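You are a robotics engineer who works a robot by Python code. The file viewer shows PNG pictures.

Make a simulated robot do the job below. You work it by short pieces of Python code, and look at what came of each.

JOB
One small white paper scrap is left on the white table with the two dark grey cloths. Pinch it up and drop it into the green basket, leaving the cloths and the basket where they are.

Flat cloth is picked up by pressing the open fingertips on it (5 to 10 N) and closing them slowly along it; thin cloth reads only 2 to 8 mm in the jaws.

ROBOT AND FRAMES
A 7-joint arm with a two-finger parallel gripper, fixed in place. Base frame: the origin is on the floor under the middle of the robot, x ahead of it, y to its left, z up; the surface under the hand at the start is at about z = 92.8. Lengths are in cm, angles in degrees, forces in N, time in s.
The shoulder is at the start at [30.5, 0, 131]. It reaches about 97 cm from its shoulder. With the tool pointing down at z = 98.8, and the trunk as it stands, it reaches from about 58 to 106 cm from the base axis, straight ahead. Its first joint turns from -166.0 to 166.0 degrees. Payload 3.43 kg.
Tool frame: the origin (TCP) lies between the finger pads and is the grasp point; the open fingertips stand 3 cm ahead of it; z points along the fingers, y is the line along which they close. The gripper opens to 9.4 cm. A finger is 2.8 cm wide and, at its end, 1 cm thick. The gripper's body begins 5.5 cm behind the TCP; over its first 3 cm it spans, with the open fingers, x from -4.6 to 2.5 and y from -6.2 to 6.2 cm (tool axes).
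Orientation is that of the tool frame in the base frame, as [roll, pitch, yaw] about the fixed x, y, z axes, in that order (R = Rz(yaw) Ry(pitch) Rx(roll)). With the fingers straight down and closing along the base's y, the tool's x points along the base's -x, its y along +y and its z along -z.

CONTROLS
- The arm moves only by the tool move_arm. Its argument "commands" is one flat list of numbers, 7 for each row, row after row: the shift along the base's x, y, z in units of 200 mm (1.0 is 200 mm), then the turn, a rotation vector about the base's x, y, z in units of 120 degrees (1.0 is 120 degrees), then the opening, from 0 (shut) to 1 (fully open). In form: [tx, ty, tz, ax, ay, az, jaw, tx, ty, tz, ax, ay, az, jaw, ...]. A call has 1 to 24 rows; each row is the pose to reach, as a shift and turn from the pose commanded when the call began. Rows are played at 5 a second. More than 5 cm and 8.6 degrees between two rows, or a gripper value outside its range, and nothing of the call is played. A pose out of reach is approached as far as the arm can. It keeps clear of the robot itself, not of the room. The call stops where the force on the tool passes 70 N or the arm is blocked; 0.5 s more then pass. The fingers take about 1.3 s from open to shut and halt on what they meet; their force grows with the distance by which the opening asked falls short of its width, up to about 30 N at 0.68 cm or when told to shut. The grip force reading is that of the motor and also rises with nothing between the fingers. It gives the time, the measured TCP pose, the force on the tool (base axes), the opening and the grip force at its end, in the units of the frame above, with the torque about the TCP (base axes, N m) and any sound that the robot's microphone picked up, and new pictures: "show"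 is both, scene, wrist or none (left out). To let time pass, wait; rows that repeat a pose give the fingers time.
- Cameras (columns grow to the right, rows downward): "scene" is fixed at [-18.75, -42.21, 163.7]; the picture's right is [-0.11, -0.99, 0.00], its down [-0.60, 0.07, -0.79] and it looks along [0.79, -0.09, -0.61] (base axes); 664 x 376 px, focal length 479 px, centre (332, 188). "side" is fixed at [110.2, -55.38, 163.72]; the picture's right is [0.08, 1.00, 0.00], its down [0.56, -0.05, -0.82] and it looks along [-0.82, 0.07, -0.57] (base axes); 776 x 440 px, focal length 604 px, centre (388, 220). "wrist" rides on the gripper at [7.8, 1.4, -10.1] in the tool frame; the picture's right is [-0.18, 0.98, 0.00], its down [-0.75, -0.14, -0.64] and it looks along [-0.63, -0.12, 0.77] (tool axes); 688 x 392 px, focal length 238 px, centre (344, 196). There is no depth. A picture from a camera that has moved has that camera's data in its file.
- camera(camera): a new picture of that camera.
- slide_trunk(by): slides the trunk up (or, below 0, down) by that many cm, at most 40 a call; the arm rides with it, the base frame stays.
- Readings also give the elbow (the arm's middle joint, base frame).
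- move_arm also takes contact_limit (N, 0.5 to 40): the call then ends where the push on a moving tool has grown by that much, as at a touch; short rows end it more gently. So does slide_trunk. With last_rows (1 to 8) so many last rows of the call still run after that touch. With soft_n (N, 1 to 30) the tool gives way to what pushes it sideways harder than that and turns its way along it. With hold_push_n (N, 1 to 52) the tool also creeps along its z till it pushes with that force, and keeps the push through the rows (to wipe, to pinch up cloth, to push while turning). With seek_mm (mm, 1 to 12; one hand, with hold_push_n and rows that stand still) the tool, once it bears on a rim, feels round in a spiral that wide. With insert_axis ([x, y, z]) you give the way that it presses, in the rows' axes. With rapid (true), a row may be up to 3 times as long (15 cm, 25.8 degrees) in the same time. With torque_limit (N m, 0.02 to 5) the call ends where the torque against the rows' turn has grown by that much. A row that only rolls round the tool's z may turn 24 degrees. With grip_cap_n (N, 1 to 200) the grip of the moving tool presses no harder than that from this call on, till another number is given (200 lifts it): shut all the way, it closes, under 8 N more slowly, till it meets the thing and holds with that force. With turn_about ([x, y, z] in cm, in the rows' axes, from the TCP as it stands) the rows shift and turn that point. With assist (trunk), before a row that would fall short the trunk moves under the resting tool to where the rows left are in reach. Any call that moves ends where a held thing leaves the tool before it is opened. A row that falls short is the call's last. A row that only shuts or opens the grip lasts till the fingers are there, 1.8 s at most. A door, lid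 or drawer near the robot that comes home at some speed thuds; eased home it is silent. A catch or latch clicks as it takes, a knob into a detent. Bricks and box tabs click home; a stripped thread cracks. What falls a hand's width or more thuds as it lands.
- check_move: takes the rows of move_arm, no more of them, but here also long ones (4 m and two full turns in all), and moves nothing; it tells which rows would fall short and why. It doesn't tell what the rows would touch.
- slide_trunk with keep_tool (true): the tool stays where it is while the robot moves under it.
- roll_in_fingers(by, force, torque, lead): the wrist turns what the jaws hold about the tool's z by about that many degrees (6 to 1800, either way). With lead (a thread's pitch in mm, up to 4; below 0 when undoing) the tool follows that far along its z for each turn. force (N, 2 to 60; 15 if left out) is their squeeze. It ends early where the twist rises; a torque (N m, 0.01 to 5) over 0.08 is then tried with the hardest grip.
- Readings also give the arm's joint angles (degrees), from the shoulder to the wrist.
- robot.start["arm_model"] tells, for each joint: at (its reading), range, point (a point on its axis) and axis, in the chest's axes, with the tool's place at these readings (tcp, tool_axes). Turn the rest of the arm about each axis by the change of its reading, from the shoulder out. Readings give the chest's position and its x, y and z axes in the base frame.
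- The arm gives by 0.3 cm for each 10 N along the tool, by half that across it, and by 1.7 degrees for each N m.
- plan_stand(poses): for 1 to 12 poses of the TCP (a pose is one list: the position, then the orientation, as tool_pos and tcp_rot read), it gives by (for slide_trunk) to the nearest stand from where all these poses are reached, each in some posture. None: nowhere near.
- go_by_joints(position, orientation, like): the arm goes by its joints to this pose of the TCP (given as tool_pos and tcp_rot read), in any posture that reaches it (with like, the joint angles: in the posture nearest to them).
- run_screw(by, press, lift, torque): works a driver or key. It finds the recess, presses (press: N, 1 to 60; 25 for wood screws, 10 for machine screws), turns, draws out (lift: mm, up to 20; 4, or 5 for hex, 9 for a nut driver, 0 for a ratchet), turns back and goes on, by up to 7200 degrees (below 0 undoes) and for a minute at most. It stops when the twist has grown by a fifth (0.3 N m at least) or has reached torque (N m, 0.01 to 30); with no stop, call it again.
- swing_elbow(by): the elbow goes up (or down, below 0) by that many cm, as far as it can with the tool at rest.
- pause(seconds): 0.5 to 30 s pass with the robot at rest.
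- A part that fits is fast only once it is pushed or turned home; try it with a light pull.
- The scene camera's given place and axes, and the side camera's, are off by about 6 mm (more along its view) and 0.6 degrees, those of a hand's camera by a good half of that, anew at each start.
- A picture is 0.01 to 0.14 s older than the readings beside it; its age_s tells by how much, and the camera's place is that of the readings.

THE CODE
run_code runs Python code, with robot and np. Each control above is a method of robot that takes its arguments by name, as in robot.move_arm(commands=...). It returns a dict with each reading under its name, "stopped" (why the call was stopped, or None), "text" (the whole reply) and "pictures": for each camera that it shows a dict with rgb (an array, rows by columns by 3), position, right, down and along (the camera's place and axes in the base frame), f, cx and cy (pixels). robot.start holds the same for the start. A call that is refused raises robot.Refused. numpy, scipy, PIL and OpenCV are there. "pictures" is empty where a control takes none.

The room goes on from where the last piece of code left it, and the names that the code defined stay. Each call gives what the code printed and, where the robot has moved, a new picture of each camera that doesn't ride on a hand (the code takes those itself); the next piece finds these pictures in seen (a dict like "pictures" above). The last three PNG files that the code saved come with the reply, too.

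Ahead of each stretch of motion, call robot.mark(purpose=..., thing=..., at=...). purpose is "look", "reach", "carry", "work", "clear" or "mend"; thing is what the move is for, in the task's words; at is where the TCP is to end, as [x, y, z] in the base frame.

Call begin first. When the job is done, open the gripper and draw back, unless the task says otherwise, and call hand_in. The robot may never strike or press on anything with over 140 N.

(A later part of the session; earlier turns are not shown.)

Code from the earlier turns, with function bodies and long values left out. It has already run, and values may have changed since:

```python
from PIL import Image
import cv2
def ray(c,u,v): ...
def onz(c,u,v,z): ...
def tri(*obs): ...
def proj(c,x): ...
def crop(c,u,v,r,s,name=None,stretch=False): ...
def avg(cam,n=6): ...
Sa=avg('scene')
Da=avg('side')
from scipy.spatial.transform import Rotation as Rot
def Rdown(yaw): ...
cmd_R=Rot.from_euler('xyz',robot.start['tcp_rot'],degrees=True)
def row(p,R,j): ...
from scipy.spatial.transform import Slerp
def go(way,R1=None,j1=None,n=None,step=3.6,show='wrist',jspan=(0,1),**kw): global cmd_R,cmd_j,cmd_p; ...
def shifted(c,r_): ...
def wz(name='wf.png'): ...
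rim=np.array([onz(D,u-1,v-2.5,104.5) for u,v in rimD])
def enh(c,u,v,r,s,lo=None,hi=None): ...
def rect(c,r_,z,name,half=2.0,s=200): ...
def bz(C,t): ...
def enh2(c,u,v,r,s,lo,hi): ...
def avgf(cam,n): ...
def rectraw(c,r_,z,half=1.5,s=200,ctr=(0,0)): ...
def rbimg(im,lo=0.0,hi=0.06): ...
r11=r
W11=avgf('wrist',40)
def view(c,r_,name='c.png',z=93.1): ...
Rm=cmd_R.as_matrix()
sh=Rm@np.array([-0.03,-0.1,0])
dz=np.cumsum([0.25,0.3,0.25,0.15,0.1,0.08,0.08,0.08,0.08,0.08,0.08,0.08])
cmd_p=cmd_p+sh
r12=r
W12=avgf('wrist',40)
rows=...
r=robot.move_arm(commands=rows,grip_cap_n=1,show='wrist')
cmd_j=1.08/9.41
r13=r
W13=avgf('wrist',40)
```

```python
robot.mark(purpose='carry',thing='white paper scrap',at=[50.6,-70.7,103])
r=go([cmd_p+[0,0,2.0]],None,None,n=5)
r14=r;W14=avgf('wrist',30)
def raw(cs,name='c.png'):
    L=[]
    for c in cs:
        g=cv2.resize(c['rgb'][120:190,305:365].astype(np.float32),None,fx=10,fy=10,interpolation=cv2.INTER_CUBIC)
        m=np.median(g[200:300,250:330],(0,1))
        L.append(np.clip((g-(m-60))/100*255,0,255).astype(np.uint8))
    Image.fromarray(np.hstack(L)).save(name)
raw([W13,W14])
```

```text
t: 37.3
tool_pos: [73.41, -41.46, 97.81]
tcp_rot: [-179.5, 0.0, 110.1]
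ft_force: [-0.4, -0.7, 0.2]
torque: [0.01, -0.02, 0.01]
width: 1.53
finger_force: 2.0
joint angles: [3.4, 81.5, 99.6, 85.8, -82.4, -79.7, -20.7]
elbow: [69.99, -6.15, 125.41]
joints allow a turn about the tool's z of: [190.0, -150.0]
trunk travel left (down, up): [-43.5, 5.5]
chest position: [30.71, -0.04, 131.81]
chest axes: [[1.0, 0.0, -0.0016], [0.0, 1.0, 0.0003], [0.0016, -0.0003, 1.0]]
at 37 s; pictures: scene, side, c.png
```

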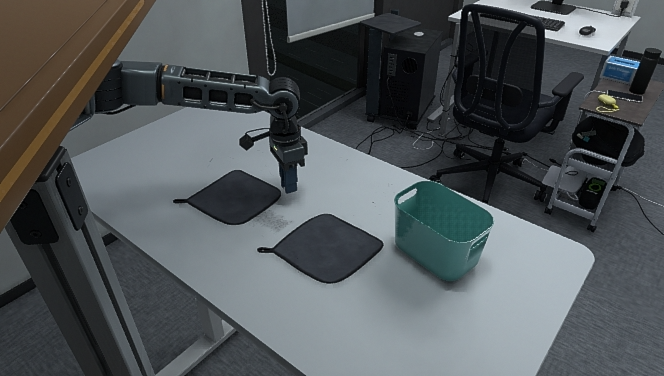

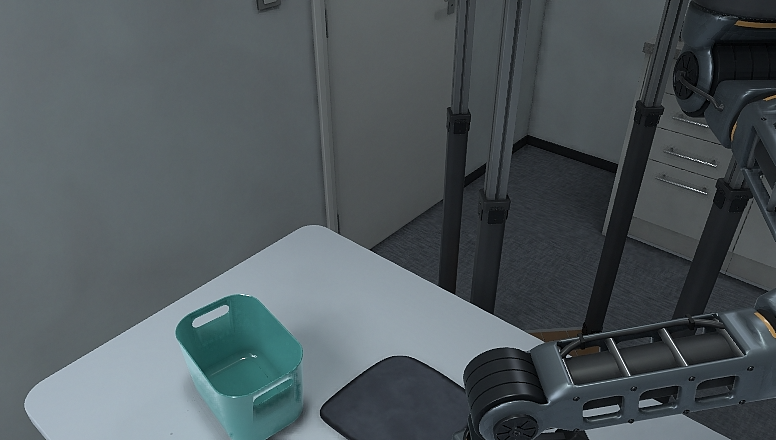

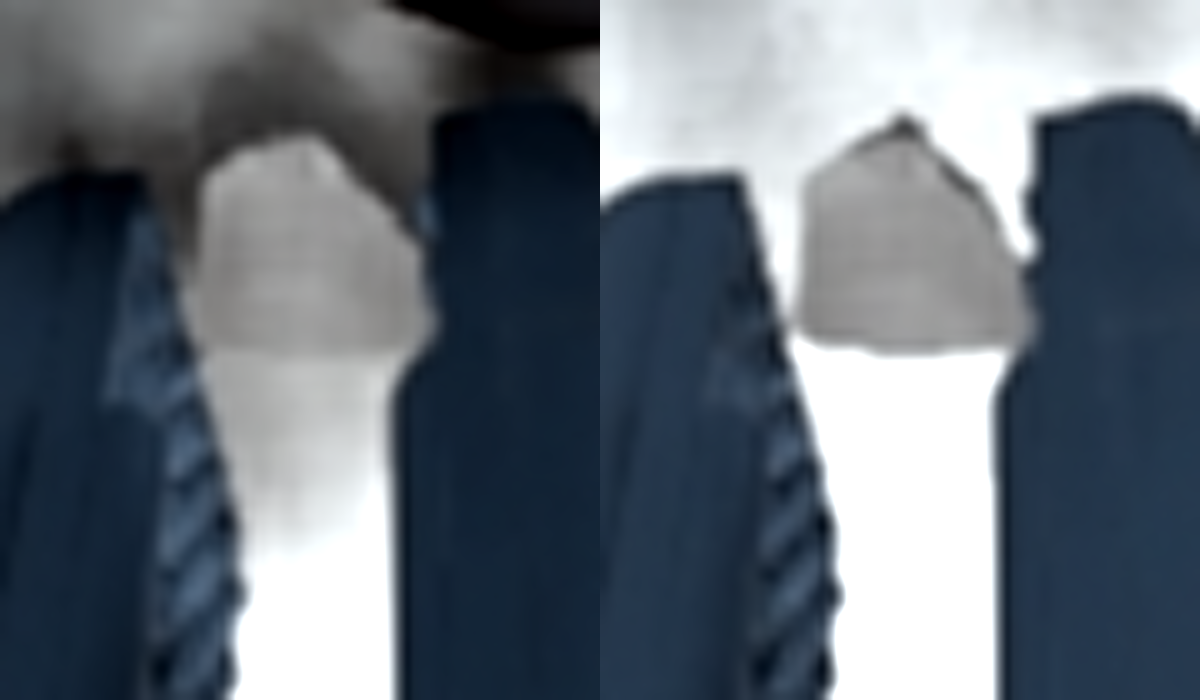

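```python
way=[[71,-44.5,101],[61,-57,113],[52,-69,118],[50.6,-70.7,115],[50.6,-70.7,103]]
R1=Rdown(-105)
C=[cmd_p]+[np.array(w,float) for w in way]
rimd=np.vstack([np.linspace(rim[i],rim[(i+1)%len(rim)],8) for i in range(len(rim))])
mn=99
for t in np.linspace(0,1,41):
    p=bz(C,t);tip=p-[0,0,3.3]
    dh=np.maximum(np.linalg.norm(rimd[:,:2]-tip[:2],axis=1)-2.6,0);dv=max(tip[2]-104.5,0)
    mn=min(mn,np.hypot(dh,dv).min())
print('least finger-rim gap',mn,'top',max(bz(C,t)[2] for t in np.linspace(0,1,41)))
sl=Slerp([0,1],Rot.concatenate([cmd_R,R1]));rows=[]
for t in np.linspace(0.1,1,10): rows+=row(bz(C,t),sl(t),cmd_j)
ck=robot.check_move(commands=[float(x) for x in rows]);print(ck['text'])
if mn>2.5 and 'every row is in reach' in ck['text']:
    r=go(way,R1,None,n=22)
    r15=r;W15=avgf('wrist',10);raw([W14,W15])
    Image.fromarray(W15['rgb'].astype(np.uint8)).resize((1376,784),Image.LANCZOS).save('w1.png')
```

```text
least finger-rim gap 3.2917711176303266 top 113.48158741875001
every row is in reach
t: 42.7
tool_pos: [50.72, -70.74, 102.8]
tcp_rot: [-179.7, -0.1, 75.0]
ft_force: [0.7, 0.0, -0.3]
torque: [0.01, -0.02, 0.0]
width: 1.53
finger_force: 2.3
joint angles: [54.8, 83.4, 91.8, 40.8, -87.2, -83.9, 9.1]
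elbow: [50.51, -35.13, 127.59]
joints allow a turn about the tool's z of: [160.0, -180.0]
trunk travel left (down, up): [-43.5, 5.5]
chest position: [30.57, -0.08, 132.27]
chest axes: [[1.0, 0.0, -0.0014], [0.0, 1.0, 0.0011], [0.0014, -0.0011, 1.0]]
at 43 s; pictures: scene, side, c.png, w1.png
```

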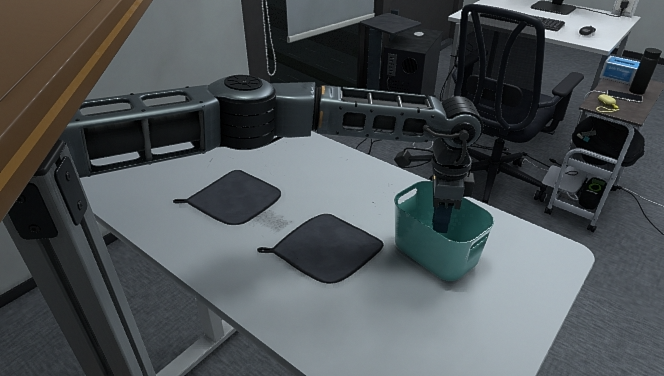

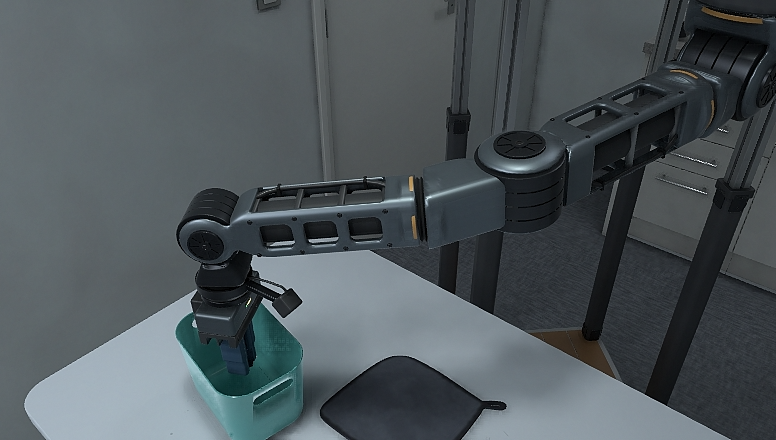

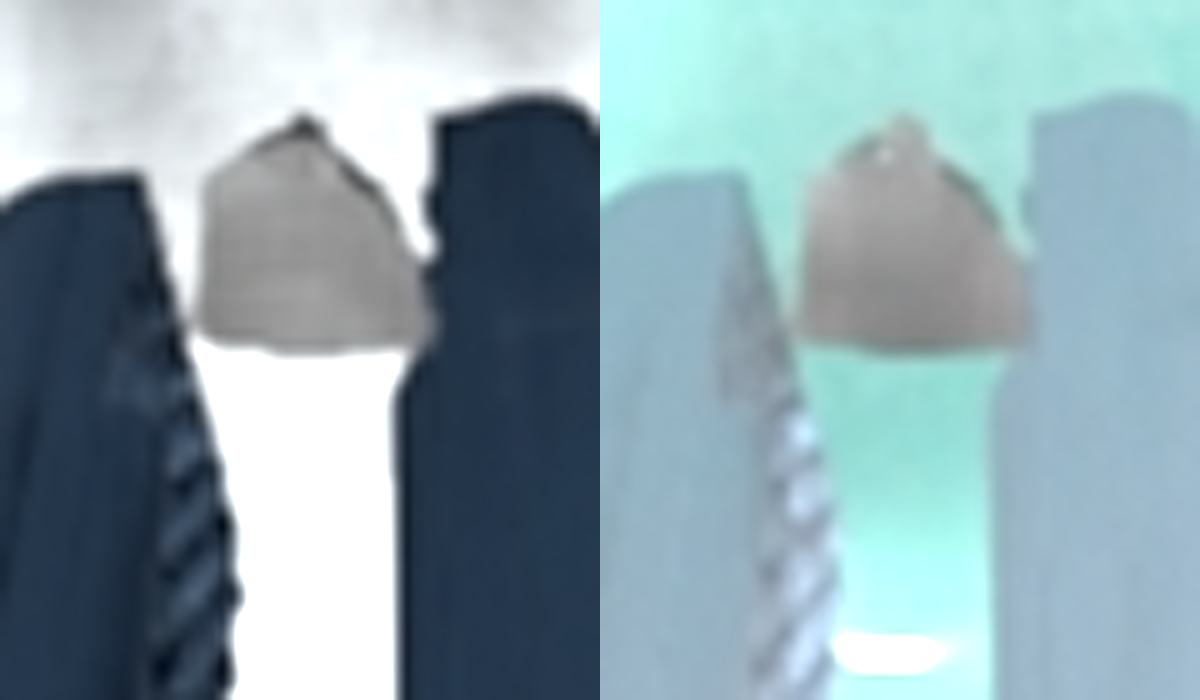

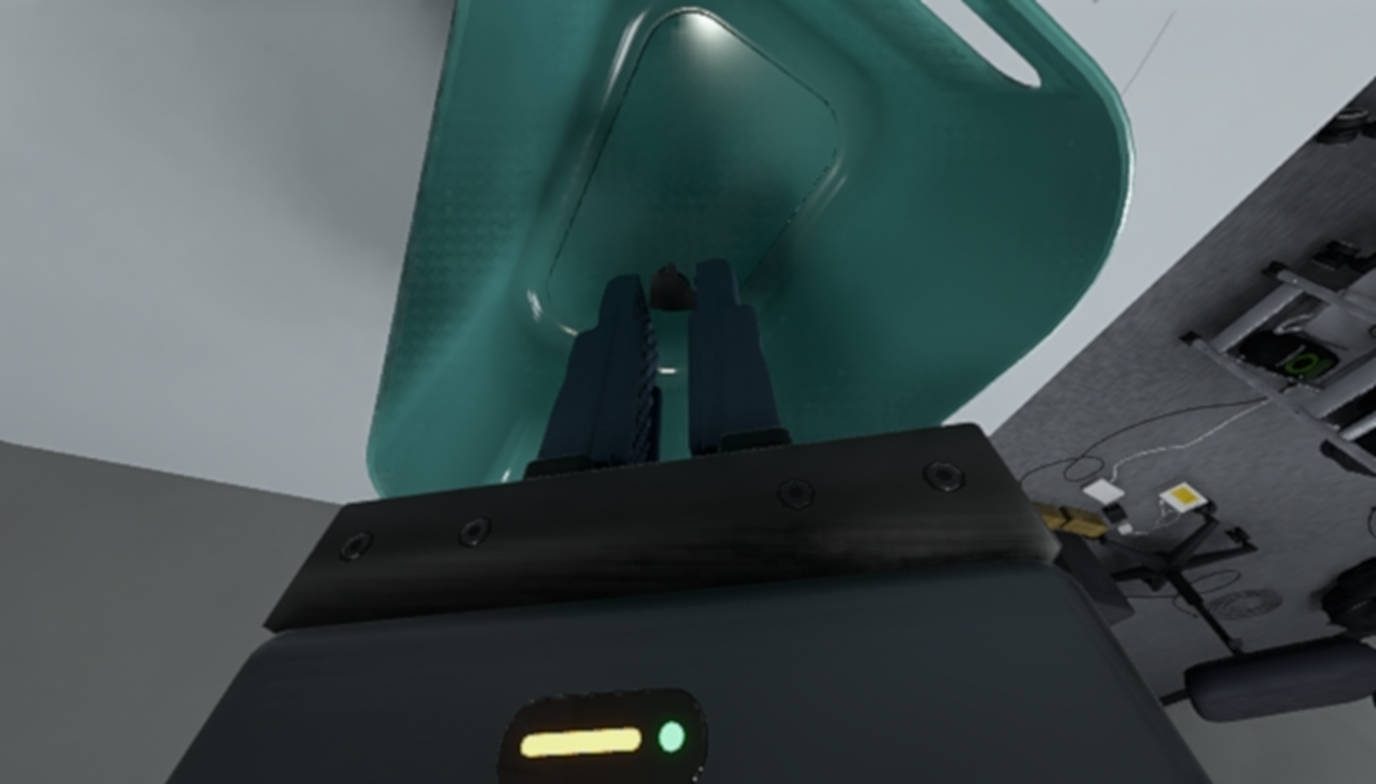

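```python
robot.mark(purpose='clear',thing='white paper scrap',at=[50.2,-66,121])
r=robot.move_arm(commands=[0,0,0,0,0,0,0.4],grip_cap_n=200,show='wrist');cmd_j=0.4
print(r['text'])
Wr=r['pictures']['wrist']
r=go([[50.6,-70.7,114],[50.2,-66,121]],None,1.0,n=10,jspan=(0.45,0.9))
W16=avg('wrist',10);D16=avg('side',8);S16=avg('scene',8)
Image.fromarray(np.vstack([Wr['rgb'],W16['rgb']])).resize((1032,1176),Image.LANCZOS).save('w1.png')
crop(D16,240,360,75,6,'c.png')
I=Image.new('RGB',(1440,440))
I.paste(Image.fromarray(np.clip(np.abs(S16['rgb'].astype(float)-Sa['rgb'])*4,0,255).astype(np.uint8)),(0,0))
I.paste(Image.fromarray(np.clip(np.abs(D16['rgb'].astype(float)-Da['rgb'])*4,0,255).astype(np.uint8)),(664,0));I.save('diff.png')
```

```text
t: 43.7
tool_pos: [50.74, -70.74, 102.79]
tcp_rot: [-179.6, -0.1, 75.0]
ft_force: [-0.5, -0.1, -0.6]
mean force: [-0.1, -0.05, -0.19]
torque: [-0.01, 0.01, 0.0]
width: 3.78
finger_force: 0.0
joint angles: [54.9, 83.4, 91.8, 40.6, -87.3, -83.9, 9.3]
elbow: [50.26, -34.86, 127.71]
joints allow a turn about the tool's z of: [160.0, -180.0]
trunk travel left (down, up): [-44.0, 5.0]
chest position: [30.57, -0.09, 132.27]
chest axes: [[1.0, 0.0, -0.0013], [0.0, 1.0, 0.0011], [0.0013, -0.0011, 1.0]]
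t: 46.3
tool_pos: [50.35, -65.96, 121.02]
tcp_rot: [-179.9, 0.1, 75.2]
ft_force: [-0.5, 0.0, 1.0]
torque: [-0.04, -0.01, 0.0]
width: 9.38
finger_force: 0.1
joint angles: [44.2, 95.5, 84.9, 61.8, -92.5, -96.9, -1.5]
elbow: [56.39, -30.53, 137.16]
joints allow a turn about the tool's z of: [170.0, -170.0]
trunk travel left (down, up): [-44.0, 5.0]
chest position: [30.73, -0.06, 132.69]
chest axes: [[1.0, 0.0, -0.0014], [0.0, 1.0, 0.001], [0.0014, -0.001, 1.0]]
at 46 s; pictures: scene, side, w1.png, c.png, diff.png
```

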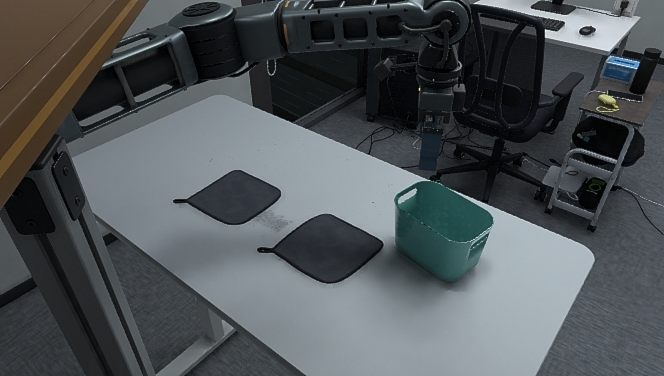

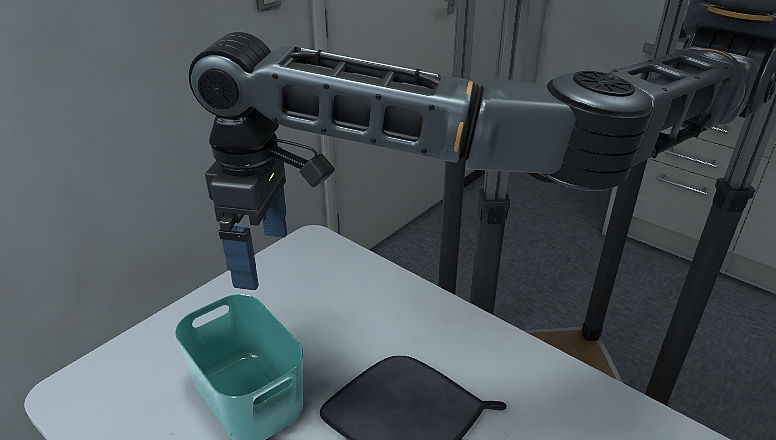

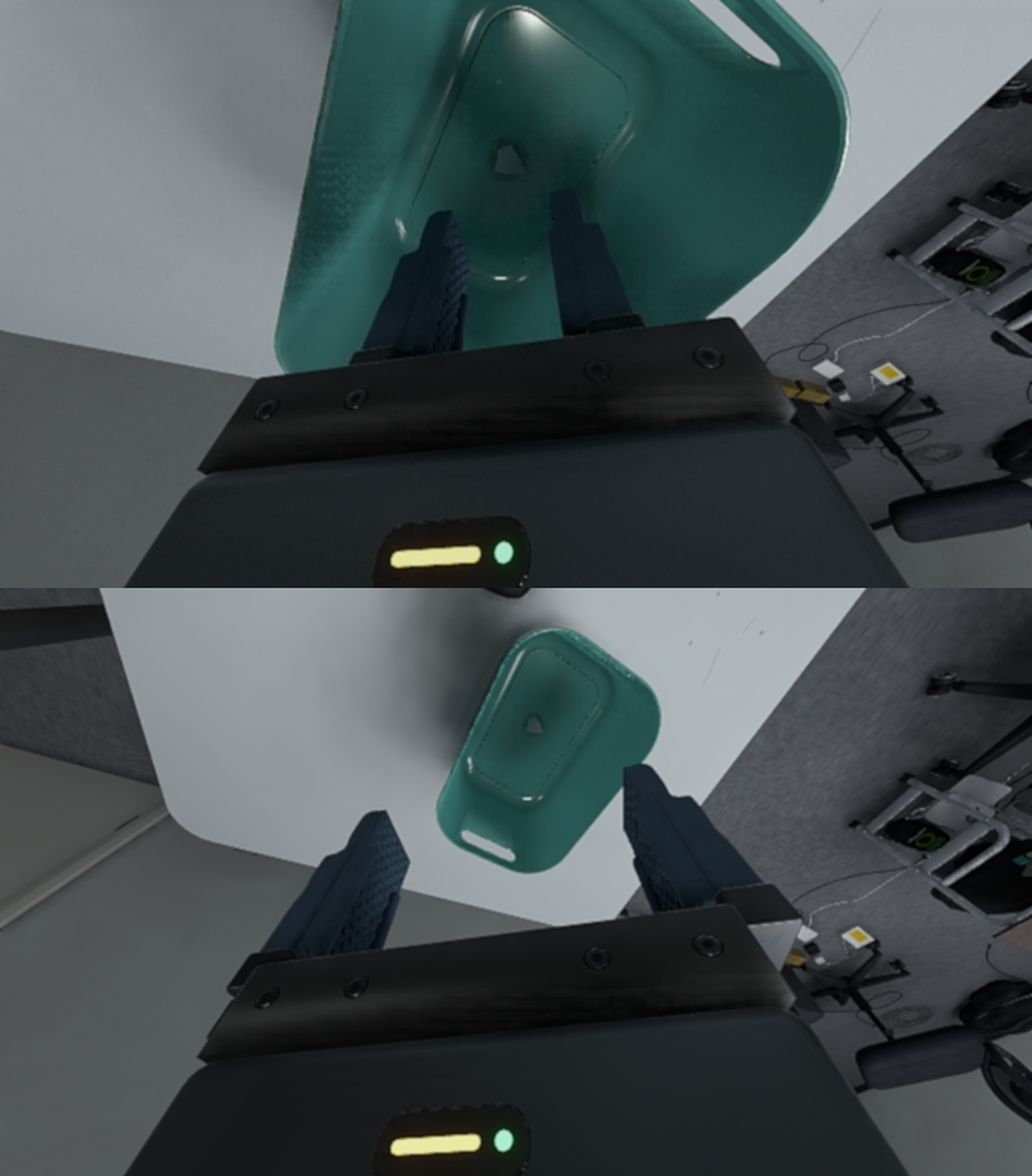

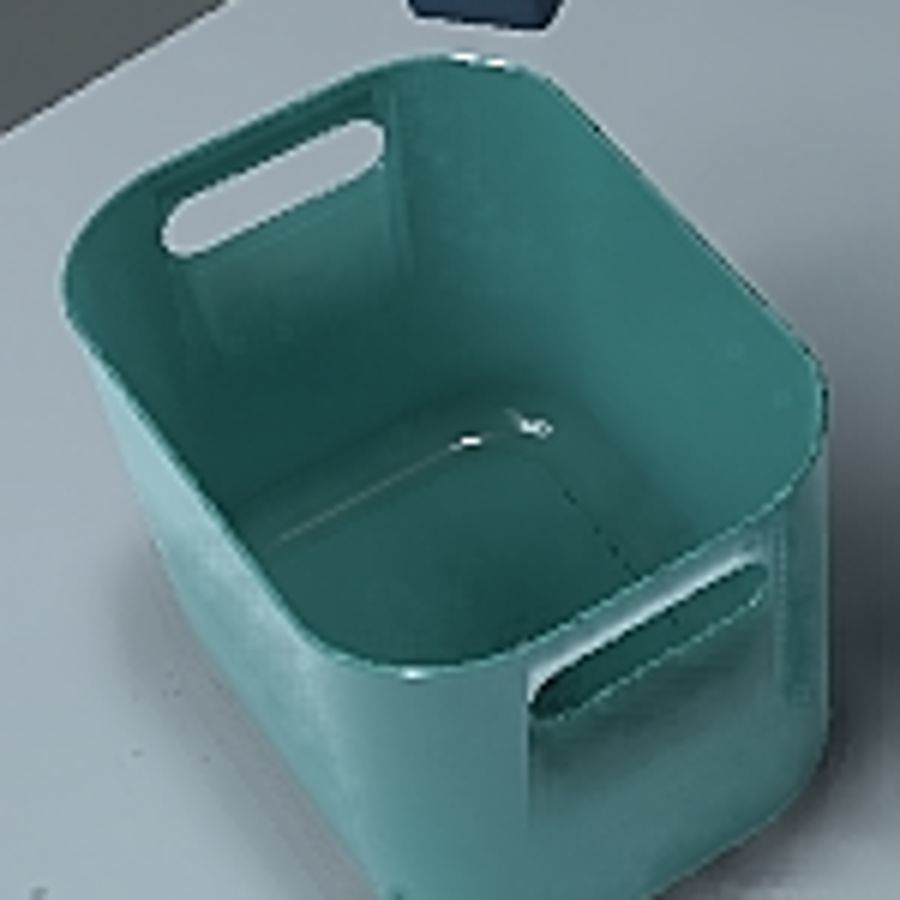

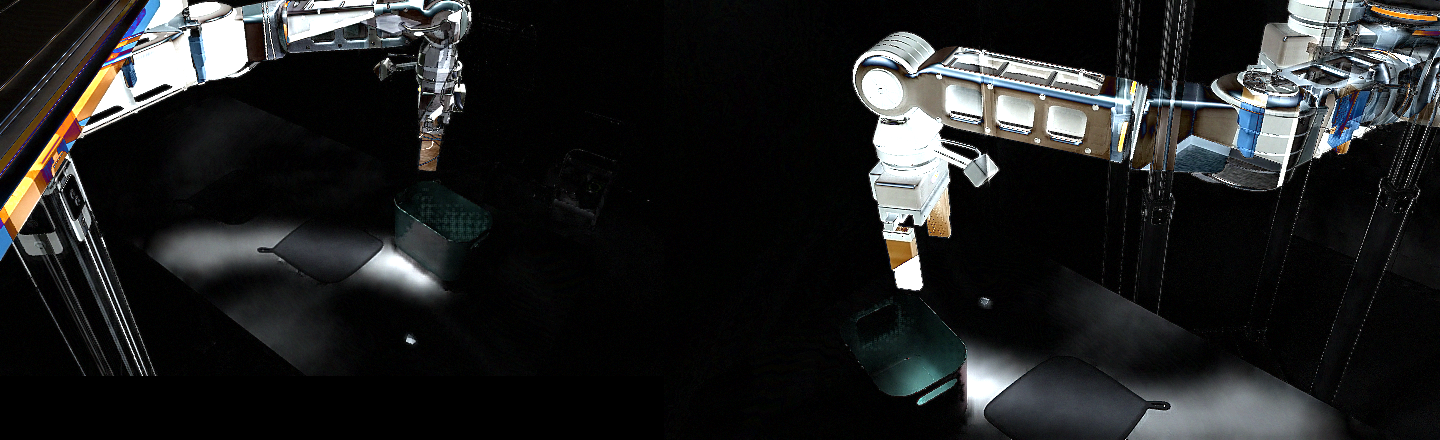

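Request:
hand_in()

```text
Handed in.
```

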